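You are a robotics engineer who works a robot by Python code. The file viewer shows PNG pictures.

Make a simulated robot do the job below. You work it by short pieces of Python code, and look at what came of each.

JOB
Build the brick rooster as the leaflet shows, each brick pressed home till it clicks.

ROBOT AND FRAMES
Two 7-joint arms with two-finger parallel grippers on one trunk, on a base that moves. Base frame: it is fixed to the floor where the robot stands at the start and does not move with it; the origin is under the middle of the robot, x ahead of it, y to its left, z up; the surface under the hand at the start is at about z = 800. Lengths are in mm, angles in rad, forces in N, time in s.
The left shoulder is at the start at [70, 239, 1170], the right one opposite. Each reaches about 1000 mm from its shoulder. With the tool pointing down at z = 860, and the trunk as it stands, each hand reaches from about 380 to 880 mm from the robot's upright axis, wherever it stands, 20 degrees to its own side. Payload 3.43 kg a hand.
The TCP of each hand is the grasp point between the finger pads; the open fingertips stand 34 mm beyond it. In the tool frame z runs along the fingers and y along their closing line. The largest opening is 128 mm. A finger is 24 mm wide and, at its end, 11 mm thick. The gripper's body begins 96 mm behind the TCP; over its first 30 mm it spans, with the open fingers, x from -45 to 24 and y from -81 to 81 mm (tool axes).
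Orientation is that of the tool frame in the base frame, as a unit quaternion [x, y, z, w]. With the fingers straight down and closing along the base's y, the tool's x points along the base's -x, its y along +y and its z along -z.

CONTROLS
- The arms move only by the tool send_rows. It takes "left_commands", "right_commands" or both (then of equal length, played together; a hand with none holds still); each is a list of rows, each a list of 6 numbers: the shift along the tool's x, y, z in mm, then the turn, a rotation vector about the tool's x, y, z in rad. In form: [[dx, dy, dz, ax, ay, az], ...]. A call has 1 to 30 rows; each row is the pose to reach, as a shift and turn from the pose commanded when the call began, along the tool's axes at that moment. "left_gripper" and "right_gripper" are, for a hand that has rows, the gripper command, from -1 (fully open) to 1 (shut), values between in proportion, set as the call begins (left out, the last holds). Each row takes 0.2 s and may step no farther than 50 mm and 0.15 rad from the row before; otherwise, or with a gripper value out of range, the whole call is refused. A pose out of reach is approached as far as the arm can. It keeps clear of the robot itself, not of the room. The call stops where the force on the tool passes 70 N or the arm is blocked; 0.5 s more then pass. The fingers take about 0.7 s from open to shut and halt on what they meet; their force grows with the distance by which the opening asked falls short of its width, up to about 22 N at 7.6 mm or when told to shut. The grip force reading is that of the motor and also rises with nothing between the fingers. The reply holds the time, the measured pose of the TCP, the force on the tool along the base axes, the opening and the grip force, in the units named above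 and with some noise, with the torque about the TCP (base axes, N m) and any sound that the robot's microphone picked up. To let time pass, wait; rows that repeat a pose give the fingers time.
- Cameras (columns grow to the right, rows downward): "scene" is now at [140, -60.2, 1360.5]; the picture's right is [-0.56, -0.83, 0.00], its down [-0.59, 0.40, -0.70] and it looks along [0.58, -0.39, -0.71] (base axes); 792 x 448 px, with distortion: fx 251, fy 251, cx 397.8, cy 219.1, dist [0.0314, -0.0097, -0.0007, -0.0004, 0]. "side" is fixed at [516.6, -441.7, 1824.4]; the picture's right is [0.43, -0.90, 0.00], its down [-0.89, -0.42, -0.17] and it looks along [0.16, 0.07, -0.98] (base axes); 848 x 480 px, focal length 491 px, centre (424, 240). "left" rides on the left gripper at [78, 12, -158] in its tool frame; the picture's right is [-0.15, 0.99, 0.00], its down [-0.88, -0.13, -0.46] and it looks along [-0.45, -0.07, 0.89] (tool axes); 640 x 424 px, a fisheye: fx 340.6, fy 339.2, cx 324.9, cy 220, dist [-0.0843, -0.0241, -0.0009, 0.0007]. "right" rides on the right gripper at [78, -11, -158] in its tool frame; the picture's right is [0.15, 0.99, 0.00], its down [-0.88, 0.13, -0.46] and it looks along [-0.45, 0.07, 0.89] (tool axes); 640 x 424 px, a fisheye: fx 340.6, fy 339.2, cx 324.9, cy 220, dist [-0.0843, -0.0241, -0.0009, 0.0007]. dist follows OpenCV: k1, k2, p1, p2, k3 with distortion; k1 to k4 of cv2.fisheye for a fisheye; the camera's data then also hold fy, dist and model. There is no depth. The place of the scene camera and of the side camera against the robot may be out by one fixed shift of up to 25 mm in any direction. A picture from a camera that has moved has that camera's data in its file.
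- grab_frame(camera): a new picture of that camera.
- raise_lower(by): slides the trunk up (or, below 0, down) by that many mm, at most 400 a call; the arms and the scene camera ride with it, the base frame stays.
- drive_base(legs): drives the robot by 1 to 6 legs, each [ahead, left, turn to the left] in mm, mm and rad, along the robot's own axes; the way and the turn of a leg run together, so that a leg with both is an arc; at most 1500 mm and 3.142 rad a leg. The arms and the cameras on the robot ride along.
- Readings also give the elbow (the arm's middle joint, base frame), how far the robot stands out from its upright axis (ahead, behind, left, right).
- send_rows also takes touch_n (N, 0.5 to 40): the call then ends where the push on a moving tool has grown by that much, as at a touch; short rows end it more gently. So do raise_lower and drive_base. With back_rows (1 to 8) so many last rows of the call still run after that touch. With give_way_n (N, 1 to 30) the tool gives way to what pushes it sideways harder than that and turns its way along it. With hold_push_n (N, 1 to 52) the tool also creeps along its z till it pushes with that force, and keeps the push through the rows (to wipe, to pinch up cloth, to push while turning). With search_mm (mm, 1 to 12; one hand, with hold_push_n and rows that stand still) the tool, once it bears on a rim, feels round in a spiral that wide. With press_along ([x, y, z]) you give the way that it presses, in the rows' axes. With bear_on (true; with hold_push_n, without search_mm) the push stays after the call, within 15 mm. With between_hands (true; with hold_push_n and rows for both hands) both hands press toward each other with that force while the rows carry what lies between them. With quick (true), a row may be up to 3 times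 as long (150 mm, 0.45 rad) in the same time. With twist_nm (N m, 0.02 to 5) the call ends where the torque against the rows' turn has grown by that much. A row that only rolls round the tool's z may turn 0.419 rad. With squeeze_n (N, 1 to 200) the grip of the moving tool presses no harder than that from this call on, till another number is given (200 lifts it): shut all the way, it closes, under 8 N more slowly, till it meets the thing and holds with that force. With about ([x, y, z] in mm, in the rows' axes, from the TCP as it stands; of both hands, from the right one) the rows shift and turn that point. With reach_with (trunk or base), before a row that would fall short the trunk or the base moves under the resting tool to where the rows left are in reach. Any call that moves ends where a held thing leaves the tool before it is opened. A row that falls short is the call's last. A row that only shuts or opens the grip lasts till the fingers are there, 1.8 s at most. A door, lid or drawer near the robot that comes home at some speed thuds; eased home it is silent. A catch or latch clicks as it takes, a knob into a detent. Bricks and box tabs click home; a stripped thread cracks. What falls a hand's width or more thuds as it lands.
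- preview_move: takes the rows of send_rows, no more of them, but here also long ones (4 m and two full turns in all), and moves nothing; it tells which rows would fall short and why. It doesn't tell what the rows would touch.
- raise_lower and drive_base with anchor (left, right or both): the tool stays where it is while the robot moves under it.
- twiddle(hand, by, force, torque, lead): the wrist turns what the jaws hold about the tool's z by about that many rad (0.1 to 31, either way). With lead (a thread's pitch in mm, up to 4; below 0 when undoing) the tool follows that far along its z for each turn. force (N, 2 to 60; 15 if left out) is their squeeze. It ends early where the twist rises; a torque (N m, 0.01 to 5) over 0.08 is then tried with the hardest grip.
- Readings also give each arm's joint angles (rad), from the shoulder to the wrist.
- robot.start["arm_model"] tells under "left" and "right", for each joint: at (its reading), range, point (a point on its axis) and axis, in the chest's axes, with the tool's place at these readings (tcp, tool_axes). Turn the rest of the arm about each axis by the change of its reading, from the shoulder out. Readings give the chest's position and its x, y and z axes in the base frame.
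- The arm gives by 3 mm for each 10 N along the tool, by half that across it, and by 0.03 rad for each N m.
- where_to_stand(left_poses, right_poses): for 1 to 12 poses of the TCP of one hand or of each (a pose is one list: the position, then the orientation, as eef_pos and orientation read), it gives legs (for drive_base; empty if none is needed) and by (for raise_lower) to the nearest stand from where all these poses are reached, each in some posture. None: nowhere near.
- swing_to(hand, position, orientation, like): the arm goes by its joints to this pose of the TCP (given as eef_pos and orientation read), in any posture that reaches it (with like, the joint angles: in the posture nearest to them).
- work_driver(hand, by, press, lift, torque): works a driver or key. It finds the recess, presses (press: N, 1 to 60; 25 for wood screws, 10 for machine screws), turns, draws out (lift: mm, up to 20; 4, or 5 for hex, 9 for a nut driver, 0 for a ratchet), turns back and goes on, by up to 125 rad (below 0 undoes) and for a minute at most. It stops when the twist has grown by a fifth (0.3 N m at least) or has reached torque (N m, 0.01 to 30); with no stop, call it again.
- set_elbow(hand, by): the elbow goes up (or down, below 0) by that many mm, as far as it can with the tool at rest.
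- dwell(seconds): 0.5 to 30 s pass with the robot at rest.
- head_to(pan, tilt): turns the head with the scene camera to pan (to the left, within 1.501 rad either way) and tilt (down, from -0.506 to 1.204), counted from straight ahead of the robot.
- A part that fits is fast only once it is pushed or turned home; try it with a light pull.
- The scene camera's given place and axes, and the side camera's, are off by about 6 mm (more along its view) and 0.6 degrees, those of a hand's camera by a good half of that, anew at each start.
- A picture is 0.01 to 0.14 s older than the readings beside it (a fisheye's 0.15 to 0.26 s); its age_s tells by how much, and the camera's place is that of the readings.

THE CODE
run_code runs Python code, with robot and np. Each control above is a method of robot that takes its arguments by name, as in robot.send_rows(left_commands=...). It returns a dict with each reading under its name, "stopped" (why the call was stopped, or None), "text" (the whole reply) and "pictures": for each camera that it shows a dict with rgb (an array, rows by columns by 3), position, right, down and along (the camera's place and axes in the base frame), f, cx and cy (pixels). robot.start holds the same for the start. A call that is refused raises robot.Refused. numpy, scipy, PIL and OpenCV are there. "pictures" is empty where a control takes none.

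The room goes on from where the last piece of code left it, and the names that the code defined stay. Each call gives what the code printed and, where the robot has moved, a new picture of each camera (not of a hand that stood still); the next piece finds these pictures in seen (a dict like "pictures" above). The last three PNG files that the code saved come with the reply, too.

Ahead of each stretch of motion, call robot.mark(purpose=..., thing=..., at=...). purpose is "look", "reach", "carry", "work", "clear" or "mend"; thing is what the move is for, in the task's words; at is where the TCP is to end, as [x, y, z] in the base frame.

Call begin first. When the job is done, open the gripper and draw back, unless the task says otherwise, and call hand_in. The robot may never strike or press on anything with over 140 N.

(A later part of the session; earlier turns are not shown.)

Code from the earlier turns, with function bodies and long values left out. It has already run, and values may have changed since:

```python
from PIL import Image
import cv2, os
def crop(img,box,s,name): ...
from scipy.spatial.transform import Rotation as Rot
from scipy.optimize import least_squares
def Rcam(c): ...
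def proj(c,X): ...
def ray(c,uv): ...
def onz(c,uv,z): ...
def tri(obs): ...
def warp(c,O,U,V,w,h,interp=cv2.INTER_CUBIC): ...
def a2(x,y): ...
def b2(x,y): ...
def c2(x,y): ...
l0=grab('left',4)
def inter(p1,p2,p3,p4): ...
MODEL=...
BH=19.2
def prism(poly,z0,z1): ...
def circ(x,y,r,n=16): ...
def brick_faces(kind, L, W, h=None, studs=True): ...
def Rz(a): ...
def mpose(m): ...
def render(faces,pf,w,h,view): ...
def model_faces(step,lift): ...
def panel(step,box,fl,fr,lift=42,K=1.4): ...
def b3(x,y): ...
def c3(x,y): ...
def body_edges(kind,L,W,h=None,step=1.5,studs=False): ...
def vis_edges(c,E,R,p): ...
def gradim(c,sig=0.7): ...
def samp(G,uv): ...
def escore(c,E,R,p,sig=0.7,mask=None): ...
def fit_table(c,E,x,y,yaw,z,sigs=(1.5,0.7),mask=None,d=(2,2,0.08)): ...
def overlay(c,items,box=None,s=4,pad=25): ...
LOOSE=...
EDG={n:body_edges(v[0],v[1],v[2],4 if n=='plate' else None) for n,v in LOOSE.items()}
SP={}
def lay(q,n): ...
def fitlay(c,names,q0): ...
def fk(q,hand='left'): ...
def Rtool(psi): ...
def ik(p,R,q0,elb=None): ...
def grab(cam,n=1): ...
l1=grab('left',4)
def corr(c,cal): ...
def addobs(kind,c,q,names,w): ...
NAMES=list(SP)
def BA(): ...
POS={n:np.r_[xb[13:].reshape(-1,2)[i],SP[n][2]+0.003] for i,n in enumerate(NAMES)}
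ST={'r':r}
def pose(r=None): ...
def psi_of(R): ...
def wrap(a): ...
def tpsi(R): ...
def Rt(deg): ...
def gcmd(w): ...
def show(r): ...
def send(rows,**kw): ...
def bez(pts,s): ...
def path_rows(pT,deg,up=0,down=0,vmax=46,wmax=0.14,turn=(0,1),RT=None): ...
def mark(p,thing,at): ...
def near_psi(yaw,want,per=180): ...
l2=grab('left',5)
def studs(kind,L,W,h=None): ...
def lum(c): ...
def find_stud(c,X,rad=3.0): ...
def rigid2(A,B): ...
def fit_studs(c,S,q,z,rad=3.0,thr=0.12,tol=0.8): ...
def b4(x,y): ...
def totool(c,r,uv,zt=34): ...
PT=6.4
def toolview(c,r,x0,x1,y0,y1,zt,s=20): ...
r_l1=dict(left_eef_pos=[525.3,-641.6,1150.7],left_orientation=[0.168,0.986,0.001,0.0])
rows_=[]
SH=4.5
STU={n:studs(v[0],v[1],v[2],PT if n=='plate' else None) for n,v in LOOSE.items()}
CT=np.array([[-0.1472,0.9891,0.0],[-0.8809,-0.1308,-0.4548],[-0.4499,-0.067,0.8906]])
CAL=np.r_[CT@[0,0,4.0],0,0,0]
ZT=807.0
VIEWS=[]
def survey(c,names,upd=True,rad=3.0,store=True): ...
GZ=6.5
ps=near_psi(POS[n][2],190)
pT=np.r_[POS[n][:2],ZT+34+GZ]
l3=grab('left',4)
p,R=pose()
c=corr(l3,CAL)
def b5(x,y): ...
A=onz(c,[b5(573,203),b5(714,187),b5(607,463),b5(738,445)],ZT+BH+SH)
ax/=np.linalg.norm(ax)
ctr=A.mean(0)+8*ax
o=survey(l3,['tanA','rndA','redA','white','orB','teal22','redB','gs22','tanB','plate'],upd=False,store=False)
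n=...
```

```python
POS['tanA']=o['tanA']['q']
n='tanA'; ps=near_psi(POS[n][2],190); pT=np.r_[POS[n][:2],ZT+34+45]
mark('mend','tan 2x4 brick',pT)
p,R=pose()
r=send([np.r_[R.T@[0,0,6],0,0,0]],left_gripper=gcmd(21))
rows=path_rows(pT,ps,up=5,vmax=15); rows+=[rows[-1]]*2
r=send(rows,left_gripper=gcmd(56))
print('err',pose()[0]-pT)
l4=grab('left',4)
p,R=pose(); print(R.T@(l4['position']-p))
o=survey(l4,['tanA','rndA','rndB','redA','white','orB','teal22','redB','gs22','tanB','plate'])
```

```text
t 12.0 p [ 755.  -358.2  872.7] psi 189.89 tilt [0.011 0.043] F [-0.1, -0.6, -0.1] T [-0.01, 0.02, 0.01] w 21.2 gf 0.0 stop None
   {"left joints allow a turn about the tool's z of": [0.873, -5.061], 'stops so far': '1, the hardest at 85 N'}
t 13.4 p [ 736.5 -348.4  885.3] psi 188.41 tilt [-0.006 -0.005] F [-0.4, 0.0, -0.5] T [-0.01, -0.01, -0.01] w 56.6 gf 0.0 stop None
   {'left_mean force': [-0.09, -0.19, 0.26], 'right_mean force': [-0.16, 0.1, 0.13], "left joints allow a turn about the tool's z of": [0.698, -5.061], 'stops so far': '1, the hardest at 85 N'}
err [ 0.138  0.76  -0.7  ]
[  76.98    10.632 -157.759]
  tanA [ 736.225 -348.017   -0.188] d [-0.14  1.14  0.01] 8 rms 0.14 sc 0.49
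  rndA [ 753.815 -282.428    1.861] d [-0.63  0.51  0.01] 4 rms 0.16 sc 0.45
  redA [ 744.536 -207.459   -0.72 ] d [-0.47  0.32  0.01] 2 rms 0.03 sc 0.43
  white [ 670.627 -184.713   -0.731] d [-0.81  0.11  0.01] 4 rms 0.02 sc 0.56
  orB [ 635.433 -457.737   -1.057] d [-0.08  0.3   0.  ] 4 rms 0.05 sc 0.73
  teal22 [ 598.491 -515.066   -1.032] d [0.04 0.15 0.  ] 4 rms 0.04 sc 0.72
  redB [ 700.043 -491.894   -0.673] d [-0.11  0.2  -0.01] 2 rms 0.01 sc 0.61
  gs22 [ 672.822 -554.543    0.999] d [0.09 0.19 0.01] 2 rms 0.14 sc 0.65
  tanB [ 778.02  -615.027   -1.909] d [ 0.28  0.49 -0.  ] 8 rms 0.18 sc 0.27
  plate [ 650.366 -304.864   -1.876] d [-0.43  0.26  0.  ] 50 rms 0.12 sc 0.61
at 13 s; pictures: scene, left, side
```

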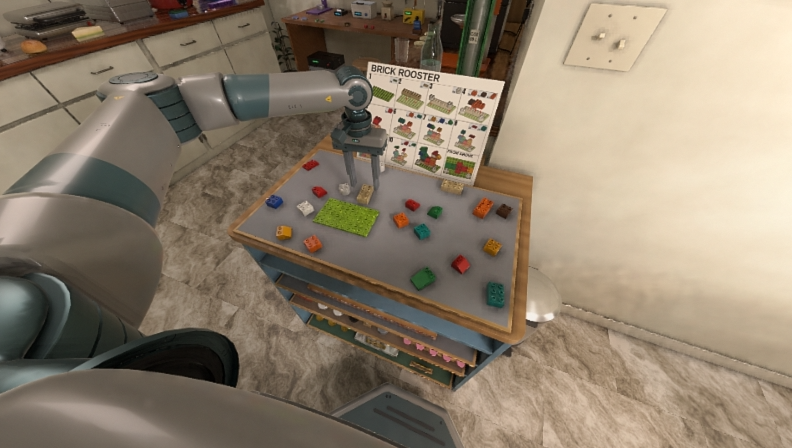

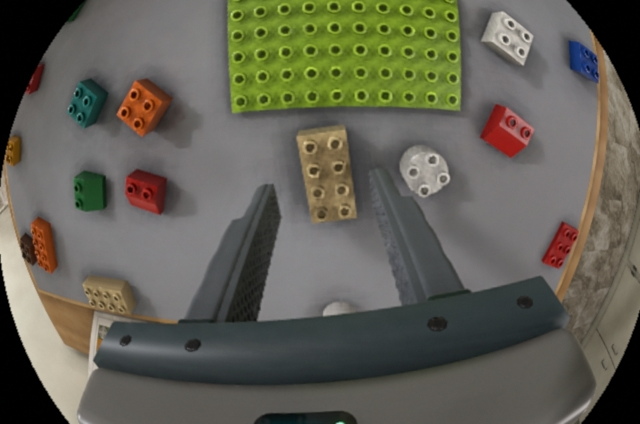

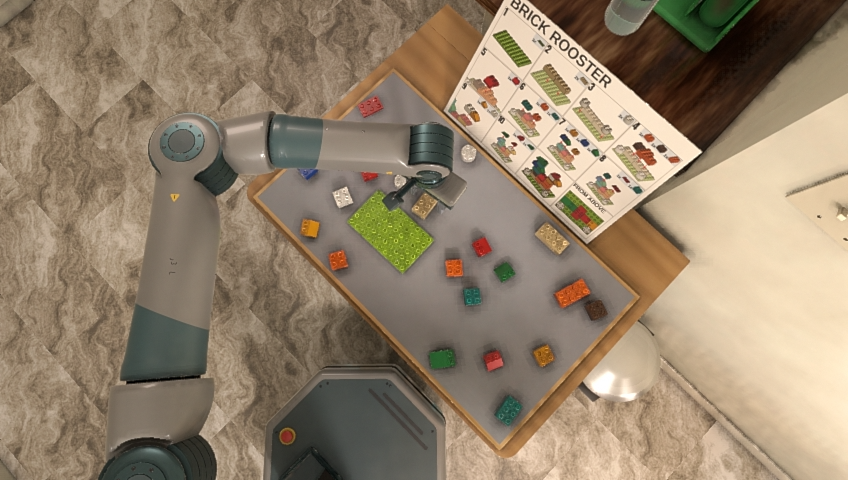

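```python
CAL=np.r_[CT@[0,0,1.2],0,0,0]; ZT=809.8
PAIRS=[]
def rawpose(r): return np.array(r['left_eef_pos'],float),Rot.from_quat(r['left_orientation']).as_matrix()
def addpair(c,r):
    global TC,CT
    p,R=rawpose(r); PAIRS.append((c['position']-p,Rcam(c),R))
    CT=Rot.from_matrix([a[1]@a[2] for a in PAIRS]).mean().as_matrix()
    TC=np.mean([(a[1].T@CT).T@a[0] for a in PAIRS],0)
for cc,rr in [(l0,robot.start),(l1,r_l1),(l4,ST['r'])]: addpair(cc,rr)
def campose(c):
    R=Rcam(c).T@CT; return c['position']-R@TC,R
def pose(r=None):
    r=r or ST['r']
    if 'left' in r.get('pictures',{}): return campose(r['pictures']['left'])
    return rawpose(r)
def show(r):
    p,R=pose(r); print('t',r['clock'],'p',p.round(2),'psi %.2f'%tpsi(R),'tilt',R[:2,2].round(4),'F',r['left_ft_force'],'T',r['left_wrist_torque'],'w',r['left_grip_width'],'gf',r['left_gripper_force'],'stop',r['stopped'])
    ex={k:v for k,v in r.items() if k not in robot.start and not any(s in k for s in('joints allow','right_mean','stops so far','stopped in'))}
    if ex: print('    ',ex)
def send(rows,**kw):
    r=robot.send_rows(left_commands=[[float(v) for v in x] for x in rows],**kw); ST['r']=r
    if 'left' in r['pictures'] and not r['stopped']: addpair(r['pictures']['left'],r)
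    show(r); return r
print(ST['r']['pictures'].keys(),TC,pose()[0],rawpose(ST['r'])[0])
o=survey(l4,['tanA','plate'],store=False)
n='tanA'; ps=near_psi(POS[n][2],190); pT=np.r_[POS[n][:2],ZT+34+GZ]
mark('reach','tan 2x4 brick',pT)
r=send(path_rows(pT,ps,down=25,vmax=15),touch_n=6)
print('err',pose()[0]-pT)
if not r['stopped'] and abs(pose()[0][2]-pT[2])<3:
    r=send([[0]*6],left_gripper=1.0)
    l5=grab('left',4); crop(l5['rgb'],(200,80,440,280),5,'a.png')
    o=survey(l5,['tanA','plate'],upd=False,store=False)
```

```text
dict_keys([]) [  77.278   11.317 -158.462] [ 736.5 -348.4  885.3] [ 736.5 -348.4  885.3]
  tanA [ 736.242 -347.999   -0.188] d [0.02 0.02 0.  ] 8 rms 0.14 sc 0.49
  plate [ 650.38  -304.847   -1.876] d [0.01 0.02 0.  ] 49 rms 0.12 sc 0.61
t 15.3 p [ 736.3 -348.5  850.6] psi 188.41 tilt [ 0.001 -0.006] F [-0.3, -0.4, 0.2] T [0.03, 0.01, 0.04] w 56.6 gf 0.2 stop None
err [ 0.058 -0.501  0.3  ]
t 16.2 p [ 736.  -348.5  850. ] psi 188.41 tilt [0.    0.002] F [-0.1, -0.6, -0.2] T [-0.02, -0.03, 0.0] w 30.5 gf 22.2 stop None
     {'left_mean force': [-0.22, -0.11, 0.0]}
  tanA [ 736.273 -350.415   -0.187] d [ 0.03 -2.42  0.  ] 8 rms 0.19 sc 0.46
  plate [ 650.418 -304.811   -1.875] d [0.04 0.04 0.  ] 42 rms 0.24 sc 0.64
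at 16 s; pictures: scene, left, side, a.png
```

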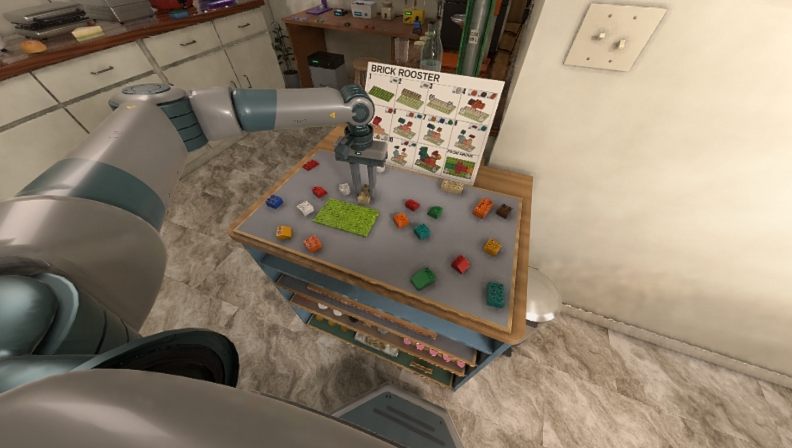

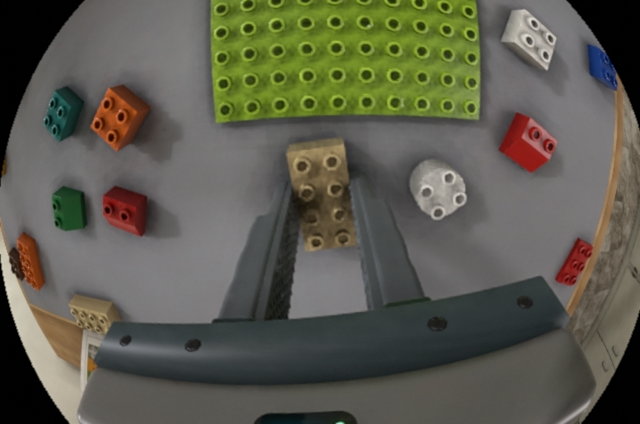

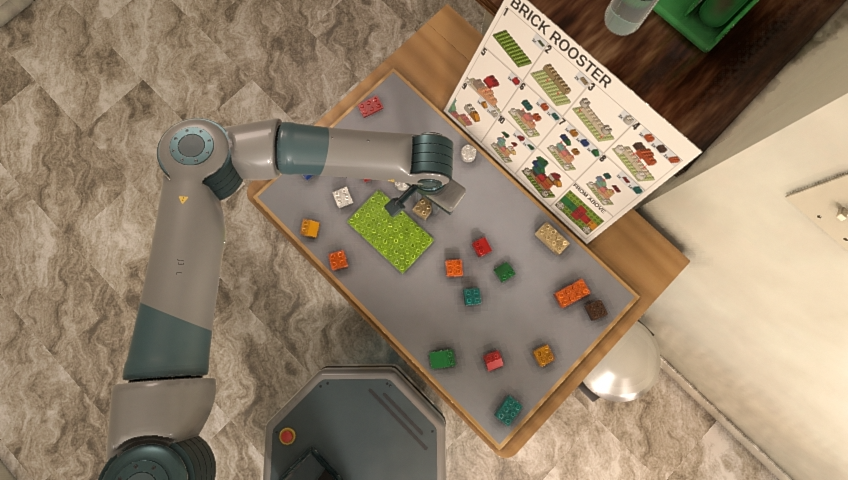

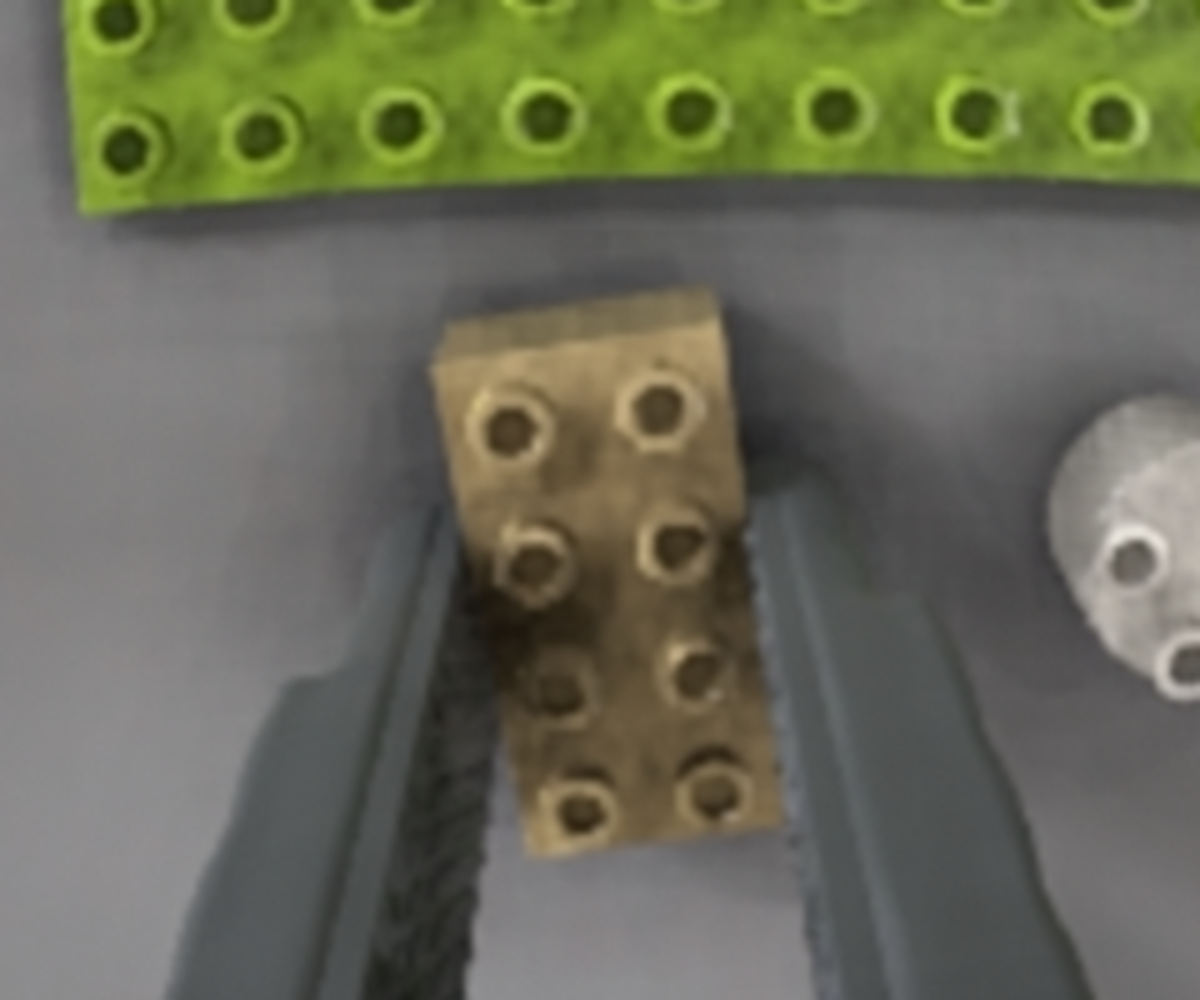

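```python
def send(rows,**kw):
    r=robot.send_rows(left_commands=[[float(v) for v in x] for x in rows],**kw); ST['r']=r
    r['pictures']=robot.grab_frame(camera='left')['pictures']
    if not r['stopped']: addpair(r['pictures']['left'],r)
    show(r); return r
ST['r']['pictures']={'left':l5}; addpair(l5,ST['r']); print(TC)
CAL=np.r_[CT@[0,1.6,1.2],0,0,0]
MD={m[0]:m for m in MODEL}
PLACED=[]  # (loose name, model name)
def target(mn):
    p,yaw,L,W=mpose(MD[mn]); q=POS['plate']; return Rz(q[2])@p+np.r_[q[:2],ZT+PT],yaw+q[2]
HB={}
def set_held(n,c,q):
    p,R=campose(c); HB.update(n=n,p=R.T@(np.r_[q[:2],ZT]-p),R=R.T@Rz(q[2]))
    print(' held',n,HB['p'].round(2),'yaw in hand %.2f'%np.degrees(np.arctan2(HB['R'][1,0],HB['R'][0,0])))
def tool_for(mn,want):
    n=HB['n']; k,L,W=LOOSE[n][:3]; pb,yaw=target(mn); per=2*np.pi if k=='s' else np.pi/2 if L==W else np.pi
    best=None
    for j in range(int(round(2*np.pi/per))):
        R=Rz(yaw+j*per)@HB['R'].T; d=tpsi(R)
        if best is None or abs(d-want)<abs(best[1]-want): best=(pb-R@HB['p'],d,R)
    return best
def hull_has(c,pts,uv,margin=3):
    h=cv2.convexHull(proj(c,pts).astype(np.float32)); return np.array([cv2.pointPolygonTest(h,(float(u[0]),float(u[1])),True)>-margin for u in uv])
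VERT={n:np.vstack(brick_faces(v[0],v[1],v[2],PT if n=='plate' else None)) for n,v in LOOSE.items()}
def box(x,y,z): return np.array([[a,b,c] for a in x for b in y for c in z],float)
def hand_hides(c,uv,holding):
    p,R=campose(c); w=ST['r']['left_grip_width']/2; hid=uv[:,1]>290
    for s in (-1,1):
        hid|=hull_has(c,box((-12,12),(s*w,s*(w+12)),(34,-40))@R.T+p,uv)|hull_has(c,box((-13,13),(s*w,s*(w+20)),(-5,-80))@R.T+p,uv)
    if holding: hid|=hull_has(c,(VERT[HB['n']]@HB['R'].T+HB['p'])@R.T+p,uv,5)
    return hid
def build_studs():
    S=[STU['plate']]; 
    for n,mn in PLACED:
        p,yaw,L,W=mpose(MD[mn]); S.append(STU[n]@Rz(yaw).T+p+[0,0,PT])
    return np.vstack(S)
def fit_build(c,holding,rad=3.0,store=True):
    cc=corr(c,CAL); S=build_studs(); q=POS['plate']; T=lambda A:A@Rz(q[2]).T+np.r_[q[:2],ZT]
    uv=proj(cc,T(S)); hid=hand_hides(cc if 0 else c,uv,holding)
    for n,mn in PLACED:
        p,yaw,L,W=mpose(MD[mn]); Vv=VERT[n]@Rz(yaw).T+p+[0,0,PT]
        hid|=hull_has(cc,T(Vv),uv,3)&(S[:,2]<Vv[:,2].max()-2)
    idx=np.nonzero(~hid)[0]; f=fit_studs(cc,S[idx],q,ZT,rad,thr=0.15)
    print(' build',f['q'],'d',(f['q']-q).round(3),len(f['idx']),'/',len(idx),'rms',round(f['rms'],2))
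    f['S']=S[idx][f['idx']]; POS['plate']=f['q']
    res=f['X'][:,:2]-(f['S']@Rz(f['q'][2]).T)[:,:2]-f['q'][:2]; f['res']=res@Rz(f['q'][2])[:2,:2]
    if store: BV.append((c,f['S'],f['uv']))
    return f
BV=[]
def fit_held(c,upd=True):
    n=HB['n']; p,R=campose(c); pb=p+R@HB['p']; Rb=R@HB['R']; yaw=psi_of(Rb); S=STU[n]
    top=pb+Rb@[0,0,S[0,2]]; q=np.r_[top[:2],yaw]
    f=fit_studs(corr(c,CAL),S,q,pb[2],rad=2.5,thr=0.1,tol=0.6)
    if not f: print(' held fit FAILED'); return None
    d=f['q']-q; print(' held d(tool)',(R.T@np.r_[d[:2],0])[:2].round(2),'dyaw %.2f'%np.degrees(d[2]),len(f['idx']),'rms',round(f['rms'],2),'sc',round(f['sc'],2))
    if upd: HB['p']=HB['p']+R.T@np.r_[d[:2],0]; HB['R']=R.T@Rz(d[2])@Rb
    return f
def view(c,fs,name='a.png',bx=(170,40,470,300),s=4):
    im=Image.fromarray(c['rgb']).crop(bx); im=np.array(im.resize((im.width*s,im.height*s),Image.BICUBIC))
    for k,f in enumerate(fs):
        if f:
            for u in f['uv']: cv2.drawMarker(im,tuple(np.round((u-bx[:2]+0.5)*s-0.5).astype(int).tolist()),[(0,255,255),(255,0,255),(255,255,0)][k%3],cv2.MARKER_CROSS,8,1)
    Image.fromarray(im).save(name)
o=survey(l5,['tanA','plate','rndA','white','orB','teal22'])
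set_held('tanA',l5,POS['tanA'])
pT,ps,RT=tool_for('tanL',272); print(pT,ps)
mark('carry','tan 2x4 brick',pT)
rows=path_rows(pT+[0,0,14],ps,up=55,down=25,turn=(0.15,0.9),RT=RT); rows+=[rows[-1]]
r=send(rows)
l6=grab('left',4)
fb=fit_build(l6,True); fh=fit_held(l6); view(l6,[fb,fh])
pT,ps,RT=tool_for('tanL',272); print('to go',pT-pose()[0],ps-tpsi(pose()[1]))
o=survey(l6,['rndA','redA','white','orB','orA','beak','blue','teal22'],upd=False)
```

```text
[  77.172   11.195 -158.388]
  tanA [ 736.57  -348.839   -0.187] d [ 0.33 -0.84  0.  ] 8 rms 0.19 sc 0.46
  plate [ 650.717 -303.239   -1.875] d [0.34 1.61 0.  ] 42 rms 0.24 sc 0.64
  rndA [ 753.925 -280.847    1.851] d [ 0.11  1.58 -0.01] 4 rms 0.12 sc 0.48
  white [ 671.076 -183.517   -0.733] d [ 0.45  1.2  -0.  ] 4 rms 0.07 sc 0.63
  orB [ 635.774 -455.602   -1.058] d [ 0.34  2.14 -0.  ] 4 rms 0.04 sc 0.82
  teal22 [ 598.989 -512.728   -1.032] d [0.5  2.34 0.  ] 4 rms 0.15 sc 0.75
 held tanA [-0.44  0.01 39.92] yaw in hand 179.93
[ 660.286 -273.129  856.124] 271.6727525091415
t 19.5 p [ 659.72 -271.87  869.25] psi 271.30 tilt [0.002 0.002] F [-0.1, 0.5, -0.3] T [0.08, -0.02, -0.01] w 30.5 gf 21.6 stop None
 build [ 649.347 -301.217   -1.871] d [-1.37   2.022  0.004] 10 / 36 rms 0.51
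 held d(tool) [-0.18  0.32] dyaw -0.28 8 rms 0.21 sc 0.47
to go [ -0.668   0.531 -13.131] 0.8859156473634471
  white [ 669.478 -182.52    -0.824] d [-1.6   1.   -0.09] 2 rms 0.93 sc 0.3
  orA [ 548.944 -234.928   -0.84 ] d [0.57 1.31 0.01] 4 rms 0.23 sc 0.55
  beak [ 582.016 -153.685   -1.293] d [-0.69 -0.54  0.01] 2 rms 0.12 sc 0.48
at 19 s; pictures: scene, left, side, a.png
```

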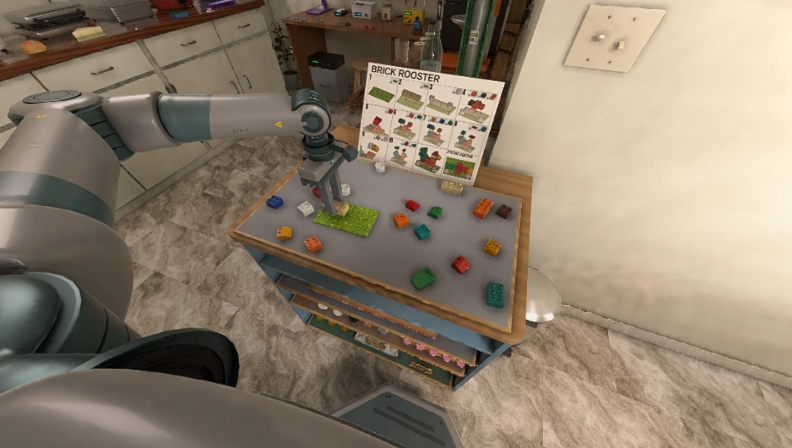

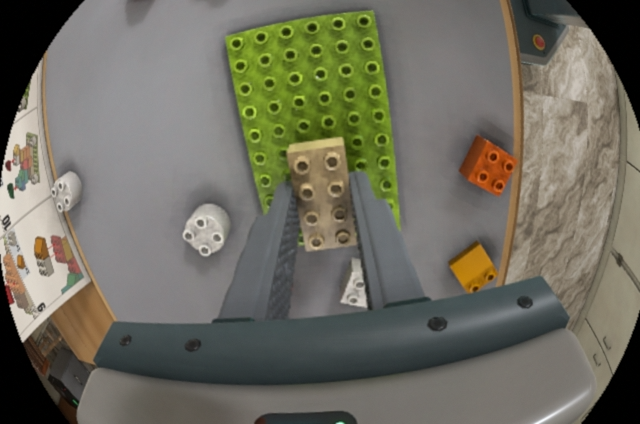

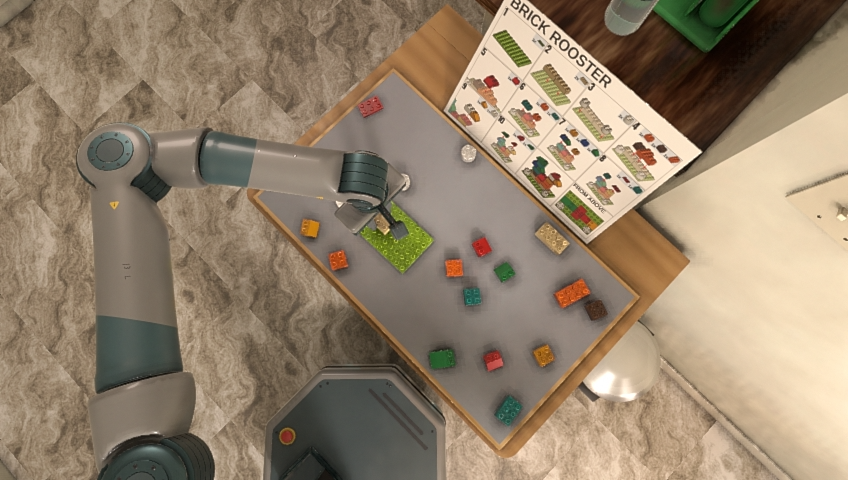

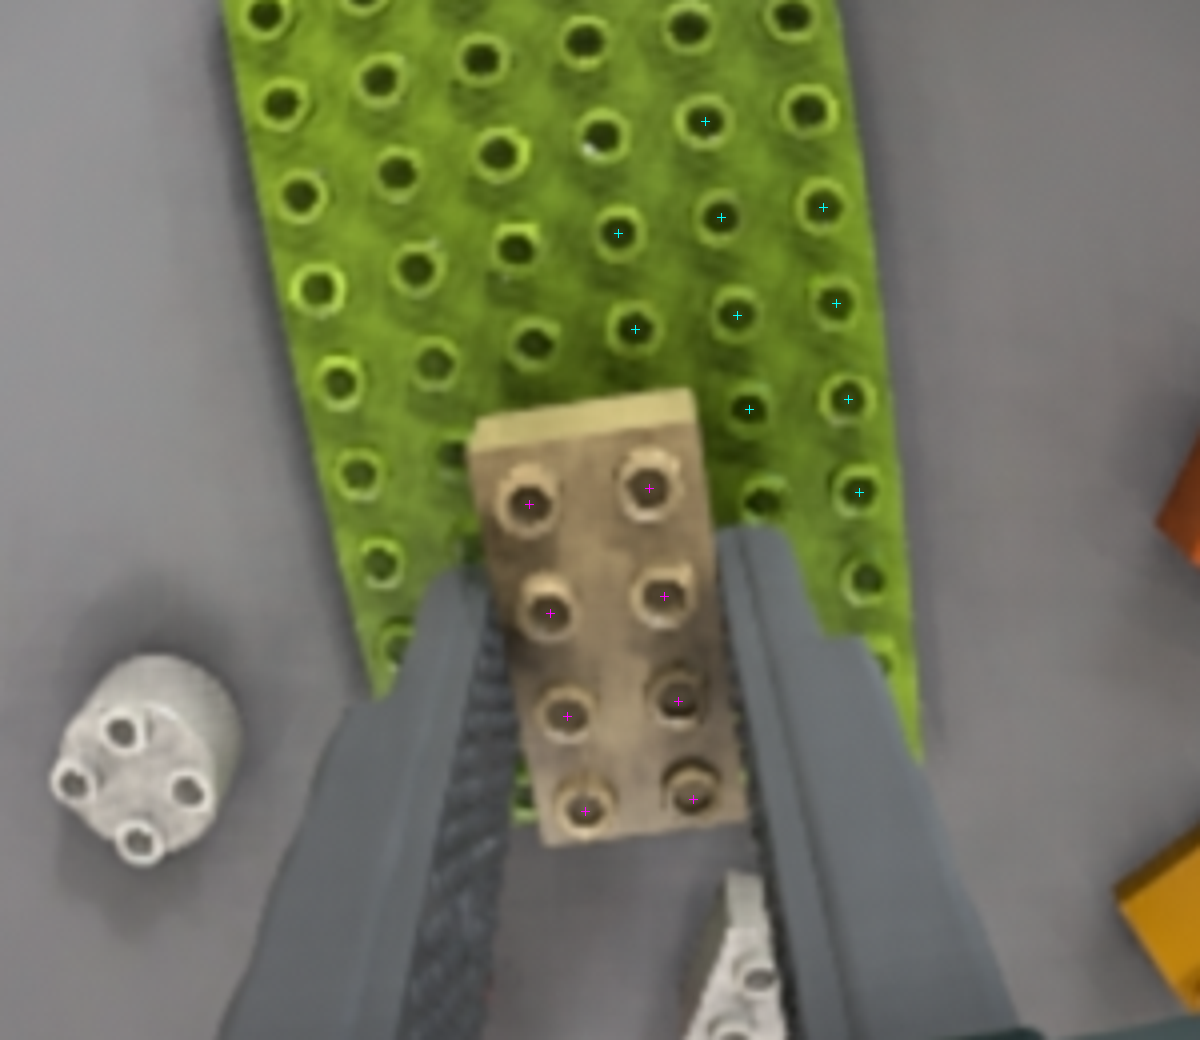

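```python
import io,contextlib
fb=fit_build(l6,True,rad=6,store=False); fb=fit_build(l6,True,store=False)
VIEWS=[]
with contextlib.redirect_stdout(io.StringIO()):
    survey(l6,['plate','rndA','rndB','orA','beak'],upd=False,rad=6)
    for cc in (l2,l4,l5): survey(cc,['plate','rndA','redA','white','orB','teal22','redB','gs22']+(['rndB'] if cc is l2 else []),upd=False,rad=6)
VIEWS[0][1]['plate']=([int(np.argmin(np.linalg.norm(STU['plate']-s,axis=1))) for s in fb['S']],fb['uv'])
def light(c): return {k:c[k] for k in('position','right','down','along','f','fy','cx','cy','dist','model')}
def BA2(views,zprior=(809.8,0.7),verbose=True,jit=(0.3,0.0007)):
    names=sorted({n for c,o in views for n in o}); nv_=len(views); LC=[light(c) for c,o in views]
    def f(x):
        cal,z,dpt=x[:6],x[6],x[7]; Q=x[8:8+3*len(names)].reshape(-1,3); Jt=x[8+3*len(names):].reshape(-1,6); out=[]
        for (c,o),lc,j in zip(views,LC,Jt):
            cc=corr(lc,cal+j)
            for n,(idx,uv) in o.items():
                q=Q[names.index(n)]; out.append(((proj(cc,STU[n][idx]@Rz(q[2]).T+np.r_[q[:2],z+(dpt if n=='plate' else 0)])-uv)/0.25).ravel())
        return np.r_[np.concatenate(out),cal[:3]/3,cal[3:]/0.006,(z-zprior[0])/zprior[1],dpt/1.0,(Jt[:,:3]/jit[0]).ravel(),(Jt[:,3:]/jit[1]).ravel()]
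    x0=np.r_[CAL,ZT,0,np.concatenate([POS[n] for n in names]),np.zeros(6*nv_)]
    r=least_squares(f,x0,loss='soft_l1',x_scale='jac'); sdv=np.sqrt(np.diag(np.linalg.inv(r.jac.T@r.jac)))
    x=r.x; print('rms px',0.25*np.sqrt(np.mean(r.fun**2)),'cal(tool)',x[:3]@CT,(x[3:6]*1000).round(1),'z',x[6:8]); print('sd',sdv[:3],sdv[3:6]*1000,sdv[6:8])
    print('jitter',(x[8+3*len(names):].reshape(-1,6)*[1,1,1,1000,1000,1000]).round(2))
    return x[:6],x[6],x[7],{n:x[8+3*i:11+3*i] for i,n in enumerate(names)}
for c_,o_ in VIEWS: print({n:len(v[0]) for n,v in o_.items()})
cal,z,dpt,Q=BA2(VIEWS)
for n in Q: print(n,Q[n],Q[n]-POS[n])
```

```text
build [ 648.619 -300.05    -1.87 ] d [-0.728  1.167  0.001] 14 / 36 rms 0.53
 build [ 648.616 -300.051   -1.87 ] d [-0.002 -0.001  0.   ] 14 / 36 rms 0.53
{'plate': 14, 'rndA': 4, 'orA': 4, 'beak': 2}
{'plate': 27, 'rndA': 4, 'redA': 2, 'white': 4, 'orB': 4, 'teal22': 4, 'redB': 2, 'gs22': 2, 'rndB': 4}
{'plate': 44, 'rndA': 4, 'redA': 2, 'white': 4, 'orB': 4, 'teal22': 4, 'redB': 2, 'gs22': 2}
{'plate': 41, 'rndA': 4, 'redA': 2, 'white': 4, 'orB': 4, 'teal22': 4, 'redB': 2, 'gs22': 2}
rms px 0.1954019838185546 cal(tool) [2.435 0.799 0.615] [ 2.9 -0.  -1.4] z [809.819  -0.089]
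sd [0.492 0.699 0.729] [2.261 2.856 5.094] [0.685 0.305]
jitter [[-0.02  0.16 -4.07  0.19  0.8  -1.77]
 [ 0.35 -0.5   0.15  0.05 -0.36  1.97]
 [-0.08 -0.09  0.33 -0.05 -0.08 -0.22]
 [-0.13  0.23 -0.06 -0.15 -0.13  0.19]]
beak [ 580.949 -152.141   -1.294] [-1.753  1.     0.012]
gs22 [ 670.873 -553.649    0.996] [-1.949  0.895 -0.003]
orA [ 546.936 -235.685   -0.843] [-1.439  0.555  0.004]
orB [ 633.618 -456.679   -1.059] [-2.156 -1.077 -0.001]
plate [ 648.855 -303.705   -1.876] [ 0.239 -3.654 -0.006]
redA [ 743.173 -206.236   -0.731] [-1.363  1.223 -0.011]
redB [ 698.279 -490.968   -0.667] [-1.764  0.926  0.006]
rndA [ 752.518 -281.285    1.851] [-1.407 -0.439 -0.   ]
rndB [ 869.361 -381.618    1.453] [-1.258  1.459 -0.006]
teal22 [ 596.612 -513.886   -1.031] [-2.377 -1.159  0.001]
white [ 669.32  -183.442   -0.733] [-1.756  0.075 -0.   ]
at 19 s; pictures: none, as the robot has not moved
```

```python
def dwell(s=0.5):
    r=robot.dwell(seconds=s); ST['r']=r; r['pictures']=robot.grab_frame(camera='left')['pictures']; addpair(r['pictures']['left'],r); show(r); return r
r=dwell(0.5)
l6=grab('left',4); print(l6['age_s'])
POS['plate']=np.array([650.7,-303.2,-1.875])
fb=fit_build(l6,True,rad=6,store=False)
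VIEWS.pop(0)
with contextlib.redirect_stdout(io.StringIO()): survey(l6,['rndA','rndB','orA','beak'],upd=False,rad=6)
VIEWS[-1][1]['plate']=([int(np.argmin(np.linalg.norm(STU['plate']-s,axis=1))) for s in fb['S']],fb['uv'])
cal,z,dpt,Q=BA2(VIEWS)
for n in Q: print(n,Q[n],Q[n]-POS[n])
```

```text
t 20.0 p [ 659.6  -272.04  869.36] psi 271.26 tilt [0.001 0.002] F [-0.2, -0.9, -0.1] T [-0.03, 0.0, -0.02] w 30.5 gf 21.8 stop None
     {'left_mean force': [-0.1, 0.33, 0.02]}
0.207
 build [ 649.301 -300.345   -1.877] d [-1.399  2.855 -0.002] 36 / 36 rms 0.33
rms px 0.11670368309631007 cal(tool) [2.557 1.413 0.781] [ 0.7 -0.7 -2.1] z [809.823  -0.209]
sd [0.418 0.594 0.716] [1.716 2.841 5.197] [0.685 0.29 ]
jitter [[ 0.29 -0.52  0.26  0.2  -0.24  1.18]
 [-0.1  -0.05  0.3   0.02  0.2  -0.85]
 [-0.09  0.2  -0.15 -0.05  0.29 -0.36]
 [-0.02  0.14 -0.74 -0.15 -0.27  0.25]]
beak [ 581.302 -150.855   -1.3  ] [-1.4    2.286  0.006]
gs22 [ 670.313 -552.167    0.995] [-2.509  2.376 -0.004]
orA [ 546.865 -233.967   -0.848] [-1.509  2.273 -0.001]
orB [ 633.193 -455.541   -1.059] [-2.581  0.061 -0.002]
plate [ 648.501 -302.726   -1.878] [-0.8   -2.381 -0.001]
redA [ 742.91  -205.425   -0.732] [-1.626  2.034 -0.012]
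redB [ 697.723 -489.744   -0.668] [-2.319  2.149  0.006]
rndA [ 752.162 -280.539    1.85 ] [-1.763  0.308 -0.001]
rndB [ 868.48  -380.73     1.455] [-2.139  2.347 -0.003]
teal22 [ 596.196 -512.609   -1.031] [-2.793  0.119  0.   ]
white [ 669.107 -182.465   -0.735] [-1.969  1.051 -0.002]
at 20 s; pictures: scene, side
```

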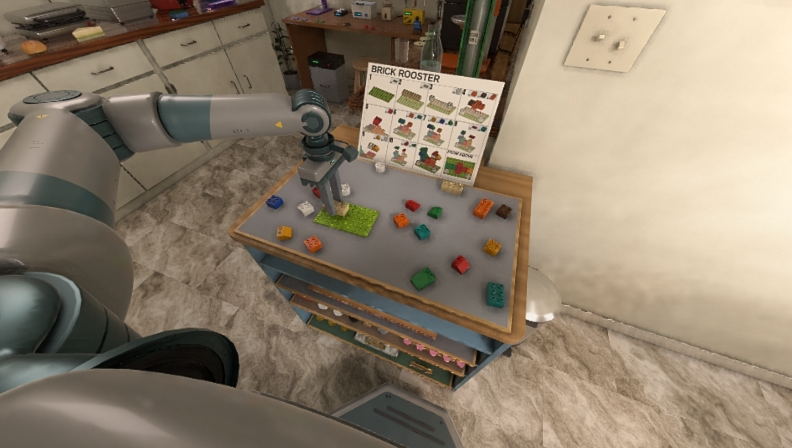

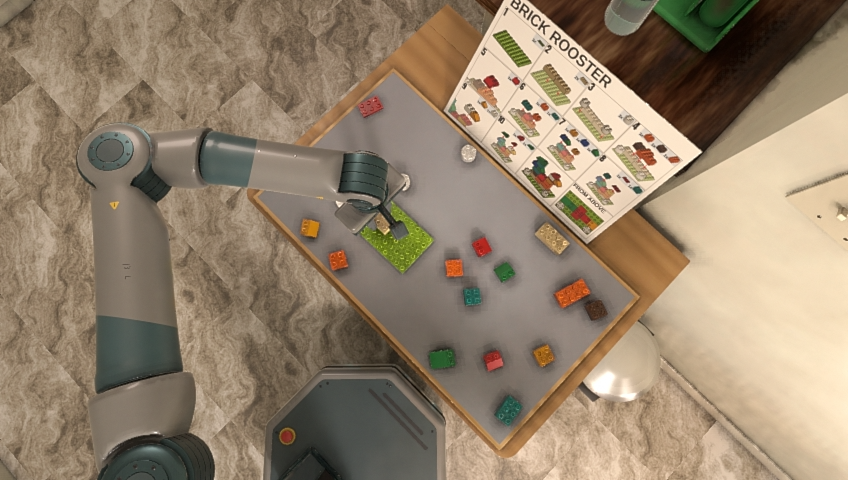

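```python
CAL=cal.copy()
good=[n for n in Q if n!='plate']
# similarity from the side-camera layout to the refined positions
A=np.array([SP[n][:2] for n in good]); B=np.array([Q[n][:2] for n in good])
M=np.linalg.lstsq(np.array([[[a[0],-a[1],1,0],[a[1],a[0],0,1]] for a in A]).reshape(-1,4),B.ravel(),rcond=None)[0]; print(M)
for n in NAMES:
    if n in Q: POS[n]=Q[n].copy()
    elif n!='tanA':
        a=SP[n]; POS[n]=np.array([M[0]*a[0]-M[1]*a[1]+M[2],M[1]*a[0]+M[0]*a[1]+M[3],a[2]+M[1]])
o=survey(l5,['tanA'],rad=5,store=False); set_held('tanA',l5,POS['tanA'])
BV=[]
fb=fit_build(l6,True); fh=fit_held(l6)
pT,ps,RT=tool_for('tanL',272); print('to go',pT-pose()[0],ps-tpsi(pose()[1]))
def rel(pT,RT):
    p,R=pose(); return np.r_[R.T@(pT-p),Rot.from_matrix(R.T@RT).as_rotvec()]
def align_err(mn,want):
    pb,yaw=target(mn); p,R=pose(); pT,ps,RT=tool_for(mn,want); e=Rz(-POS['plate'][2])@(p+R@HB['p']-pb)
    e2=Rot.from_matrix(R@RT.T).as_rotvec(); print(' brick-seat (plate axes)',e.round(2),'rot deg',np.degrees(Rz(-POS['plate'][2])@e2).round(2)); return e,e2
mark('carry','tan 2x4 brick',pT)
d=rel(pT+[0,0,6],RT)
r=send([d*[.8,.8,.5,.8,.8,.8],d,d,d])
e=align_err('tanL',272)
```

```text
[  0.991   0.001 -13.528 -14.627]
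  tanA [ 734.395 -348.511   -0.189] d [-2.17  0.33 -0.  ] 8 rms 0.24 sc 0.46
 held tanA [ 1.4   0.06 40.27] yaw in hand 179.99
 build [ 648.557 -302.575   -1.878] d [ 0.056  0.151 -0.001] 36 / 36 rms 0.26
 held d(tool) [-0.06  0.24] dyaw -0.34 8 rms 0.29 sc 0.48
to go [ -0.591   1.195 -12.897] 0.6390194861415921
t 20.8 p [ 658.65 -273.28  864.2 ] psi 272.23 tilt [ 0.    -0.005] F [-0.5, -0.6, -0.2] T [0.01, 0.0, -0.01] w 30.5 gf 21.5 stop None
     {'left_mean force': [-0.26, -0.1, -0.24]}
 brick-seat (plate axes) [2.56 0.52 7.74] rot deg [ 0.17 -0.17  0.34]
at 21 s; pictures: scene, left, side
```

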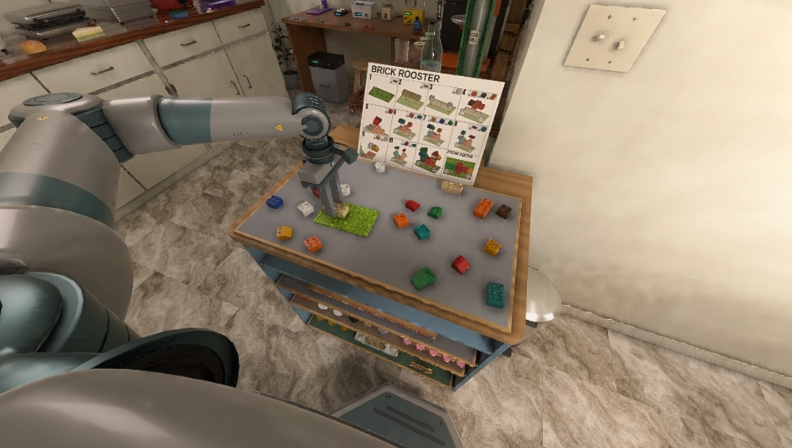

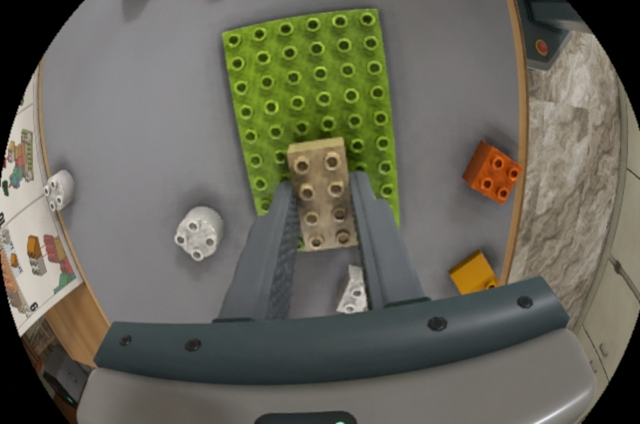

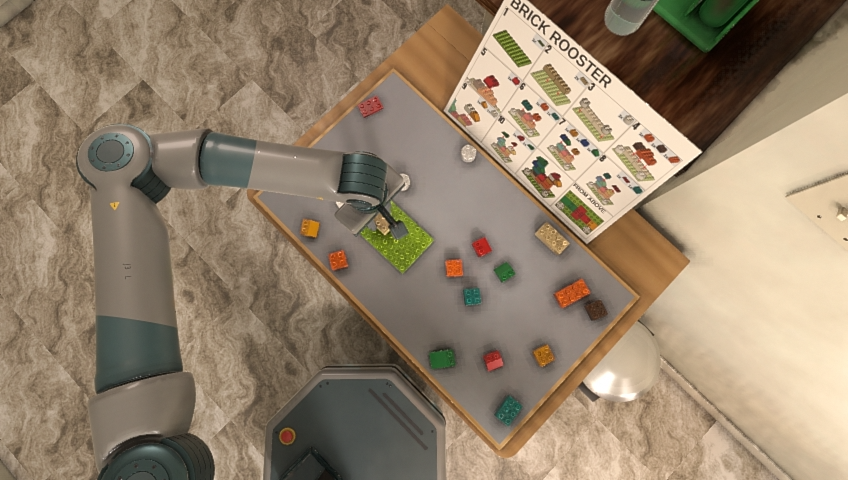

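```python
l7=grab('left',4)
fb=fit_build(l7,True); fh=fit_held(l7); e=align_err('tanL',272)
print(d, rawpose(ST['r'])[0],pose()[0]); print(ST['r']['text'])
```

```text
build [ 647.954 -305.31    -1.876] d [-0.603 -2.735  0.002] 29 / 36 rms 0.13
 held d(tool) [0.14 0.16] dyaw 0.03 8 rms 0.25 sc 0.47
 brick-seat (plate axes) [-0.09  0.19  7.74] rot deg [ 0.17 -0.17  0.23]
[-0.942  0.937  6.898 -0.002  0.004 -0.011] [ 659.9 -272.6  863.8] [ 658.645 -273.284  864.2  ]
clock: 20.8
left_eef_pos: [659.9, -272.6, 863.8]
left_orientation: [-0.595, 0.804, -0.001, -0.002]
left_ft_force: [-0.5, -0.6, -0.2]
left_mean force: [-0.26, -0.1, -0.24]
left_wrist_torque: [0.01, 0.0, -0.01]
left_grip_width: 30.5
left_gripper_force: 21.5
left_joint angles: [1.389, 1.096, -1.538, 2.005, -1.702, 1.484, -0.618]
left_elbow: [519.5, 36.9, 1132.5]
right_eef_pos: [251.8, -1002.6, 1059.1]
right_orientation: [0.167, 0.986, 0.002, -0.001]
right_ft_force: [-1.1, 0.1, 0.5]
right_mean force: [0.15, 0.6, -0.05]
right_wrist_torque: [0.04, -0.03, 0.03]
right_grip_width: 128.1
right_gripper_force: 0.2
right_joint angles: [0.075, 1.913, 0.054, 2.238, -1.218, 1.461, -2.499]
right_elbow: [-84.2, -1070.2, 1319.7]
left joints allow a turn about the tool's z of: [2.269, -3.665]
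trunk travel left (down, up): [-651.0, 289.0]
robot x, y, heading: [47.6, -440.0, -0.34]
stands out: [591.0, 299.0, 679.0, 728.0]
chest position: [49.0, -438.9, 1172.5]
chest axes: [[0.9438, -0.3305, -0.0028], [0.3305, 0.9438, 0.0004], [0.0025, -0.0013, 1.0]]
head pan, tilt: [0.351, 0.848]
stops so far: 1, the hardest at 85 N
at 21 s; pictures: none, as the robot has not moved
```

```python
o=survey(l7,['rndA','orA','beak'],upd=False,store=False,rad=5)
def cam_from_plate(c,f):
    """6-dof camera correction that explains the studs, for the reference plate pose"""
    X=f['S']@Rz(PREF[2]).T+np.r_[PREF[:2],ZT]; lc=light(c)
    r=least_squares(lambda j:np.r_[(proj(corr(lc,CAL+j),X)-f['uv']).ravel()/0.15,j[:3]/3,j[3:]/0.004],np.zeros(6),x_scale='jac')
    p1,R1=campose(corr(lc,r.x)); p0,R0=campose(lc)
    print(' reported',p0.round(2),'by picture',p1.round(2),'rot diff',(Rot.from_matrix(R1@R0.T).as_rotvec()*1000).round(1),'rms',round(0.15*np.sqrt(np.mean(r.fun**2)),3))
PREF=Q['plate'].copy()
cam_from_plate(l6,dict(S=BV[0][1],uv=BV[0][2])); cam_from_plate(l7,fb)
r=dwell(0.5); print(rawpose(r)[0],r['chest position'])
l8=grab('left',4); fb=fit_build(l8,True,rad=5); cam_from_plate(l8,fb); e=align_err('tanL',272)
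```

```text
rndA [ 752.036 -282.847    1.852] d [-0.13 -2.31  0.  ] 4 rms 0.1 sc 0.42
  orA [ 545.947 -236.69    -0.844] d [-0.92 -2.72  0.  ] 4 rms 0.08 sc 0.58
 reported [ 659.81 -271.93  869.3 ] by picture [ 659.8  -272.18  870.44] rot diff [0.9 3.2 0.8] rms 0.145
 reported [ 658.65 -273.28  864.2 ] by picture [ 659.26 -270.72  864.17] rot diff [ 0.1  0.3 -1.6] rms 0.135
t 21.3 p [ 658.73 -273.11  864.14] psi 272.22 tilt [-0.    -0.005] F [0.1, -0.4, 0.1] T [0.02, -0.01, -0.01] w 30.5 gf 22.0 stop None
     {'left_mean force': [0.12, 0.0, -0.16]}
[ 659.8 -272.5  863.7] [48.9, -438.8, 1172.5]
 build [ 647.978 -305.132   -1.877] d [ 0.024  0.179 -0.001] 35 / 36 rms 0.17
 reported [ 658.73 -273.11  864.14] by picture [ 659.57 -270.78  863.59] rot diff [ 2.2  5.7 -0.6] rms 0.124
 brick-seat (plate axes) [-0.1   0.22  7.68] rot deg [ 0.17 -0.18  0.26]
at 21 s; pictures: scene, side
```

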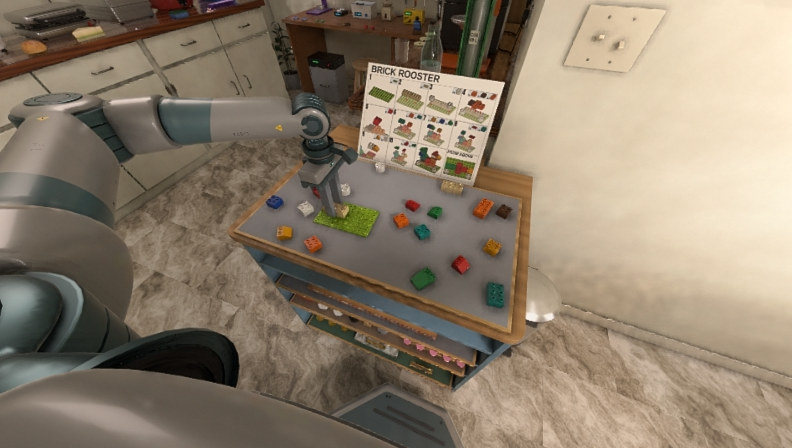

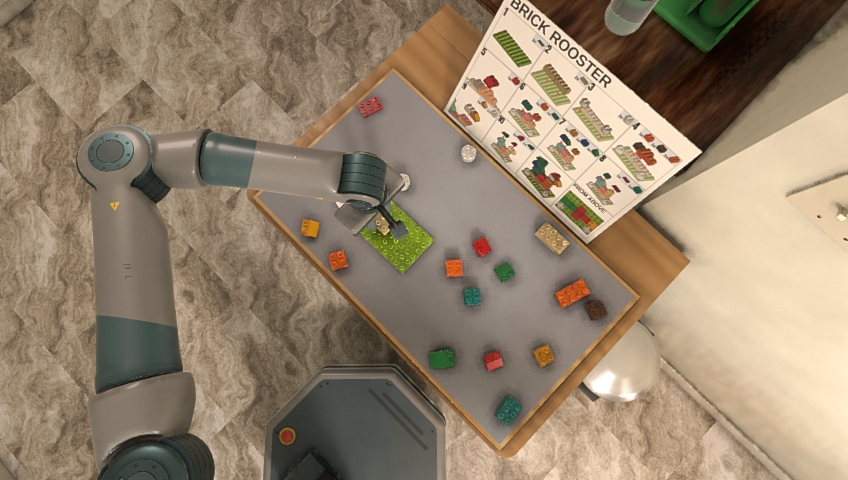

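```python
pT,ps,RT=tool_for('tanL',272)
mark('work','tan 2x4 brick',pT)
r=send([[0]*6]*7,hold_push_n=25)
print(r['text'])
e=align_err('tanL',272)
l9=grab('left',4); fb=fit_build(l9,True,rad=5,store=False); fh=fit_held(l9,upd=False); view(l9,[fb,fh]); e=align_err('tanL',272)
```

```text
t 22.9 p [ 659.05 -272.05  855.23] psi 272.24 tilt [ 0.002 -0.002] F [-1.7, 5.1, 24.9] T [0.16, 0.09, -0.07] w 30.6 gf 21.6 stop None
     {'left_mean force': [-1.1, 2.82, 14.98], 'heard': 'click'}
clock: 22.9
left_eef_pos: [658.6, -272.0, 855.2]
left_orientation: [-0.595, 0.804, -0.001, 0.001]
left_ft_force: [-1.7, 5.1, 24.9]
left_mean force: [-1.1, 2.82, 14.98]
left_wrist_torque: [0.16, 0.09, -0.07]
left_grip_width: 30.6
left_gripper_force: 21.6
left_joint angles: [1.37, 1.089, -1.539, 1.993, -1.717, 1.473, -0.621]
left_elbow: [520.5, 36.8, 1128.9]
right_eef_pos: [249.4, -1002.9, 1057.3]
right_orientation: [0.167, 0.986, 0.002, -0.001]
right_ft_force: [0.1, -0.1, -0.4]
right_mean force: [0.3, -0.16, 0.12]
right_wrist_torque: [0.01, 0.01, -0.01]
right_grip_width: 128.1
right_gripper_force: 0.0
right_joint angles: [0.068, 1.915, 0.058, 2.234, -1.22, 1.459, -2.501]
right_elbow: [-78.4, -1072.7, 1320.6]
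left joints allow a turn about the tool's z of: [2.269, -3.665]
trunk travel left (down, up): [-651.0, 289.0]
robot x, y, heading: [47.6, -440.0, -0.34]
stands out: [591.0, 299.0, 677.0, 729.0]
chest position: [46.1, -438.4, 1172.0]
chest axes: [[0.9439, -0.3304, -0.0003], [0.3304, 0.9439, 0.0011], [-0.0001, -0.0012, 1.0]]
head pan, tilt: [0.351, 0.848]
heard: click
stops so far: 1, the hardest at 85 N
 brick-seat (plate axes) [-1.36  0.24 -1.23] rot deg [0.22 0.05 0.28]
 build [ 648.456 -304.423   -1.87 ] d [0.478 0.708 0.007] 36 / 36 rms 0.15
 held d(tool) [0.06 0.04] dyaw 0.00 8 rms 0.25 sc 0.47
 brick-seat (plate axes) [-0.54  0.23 -1.23] rot deg [ 0.22  0.05 -0.14]
at 23 s; pictures: scene, left, side, a.png
```

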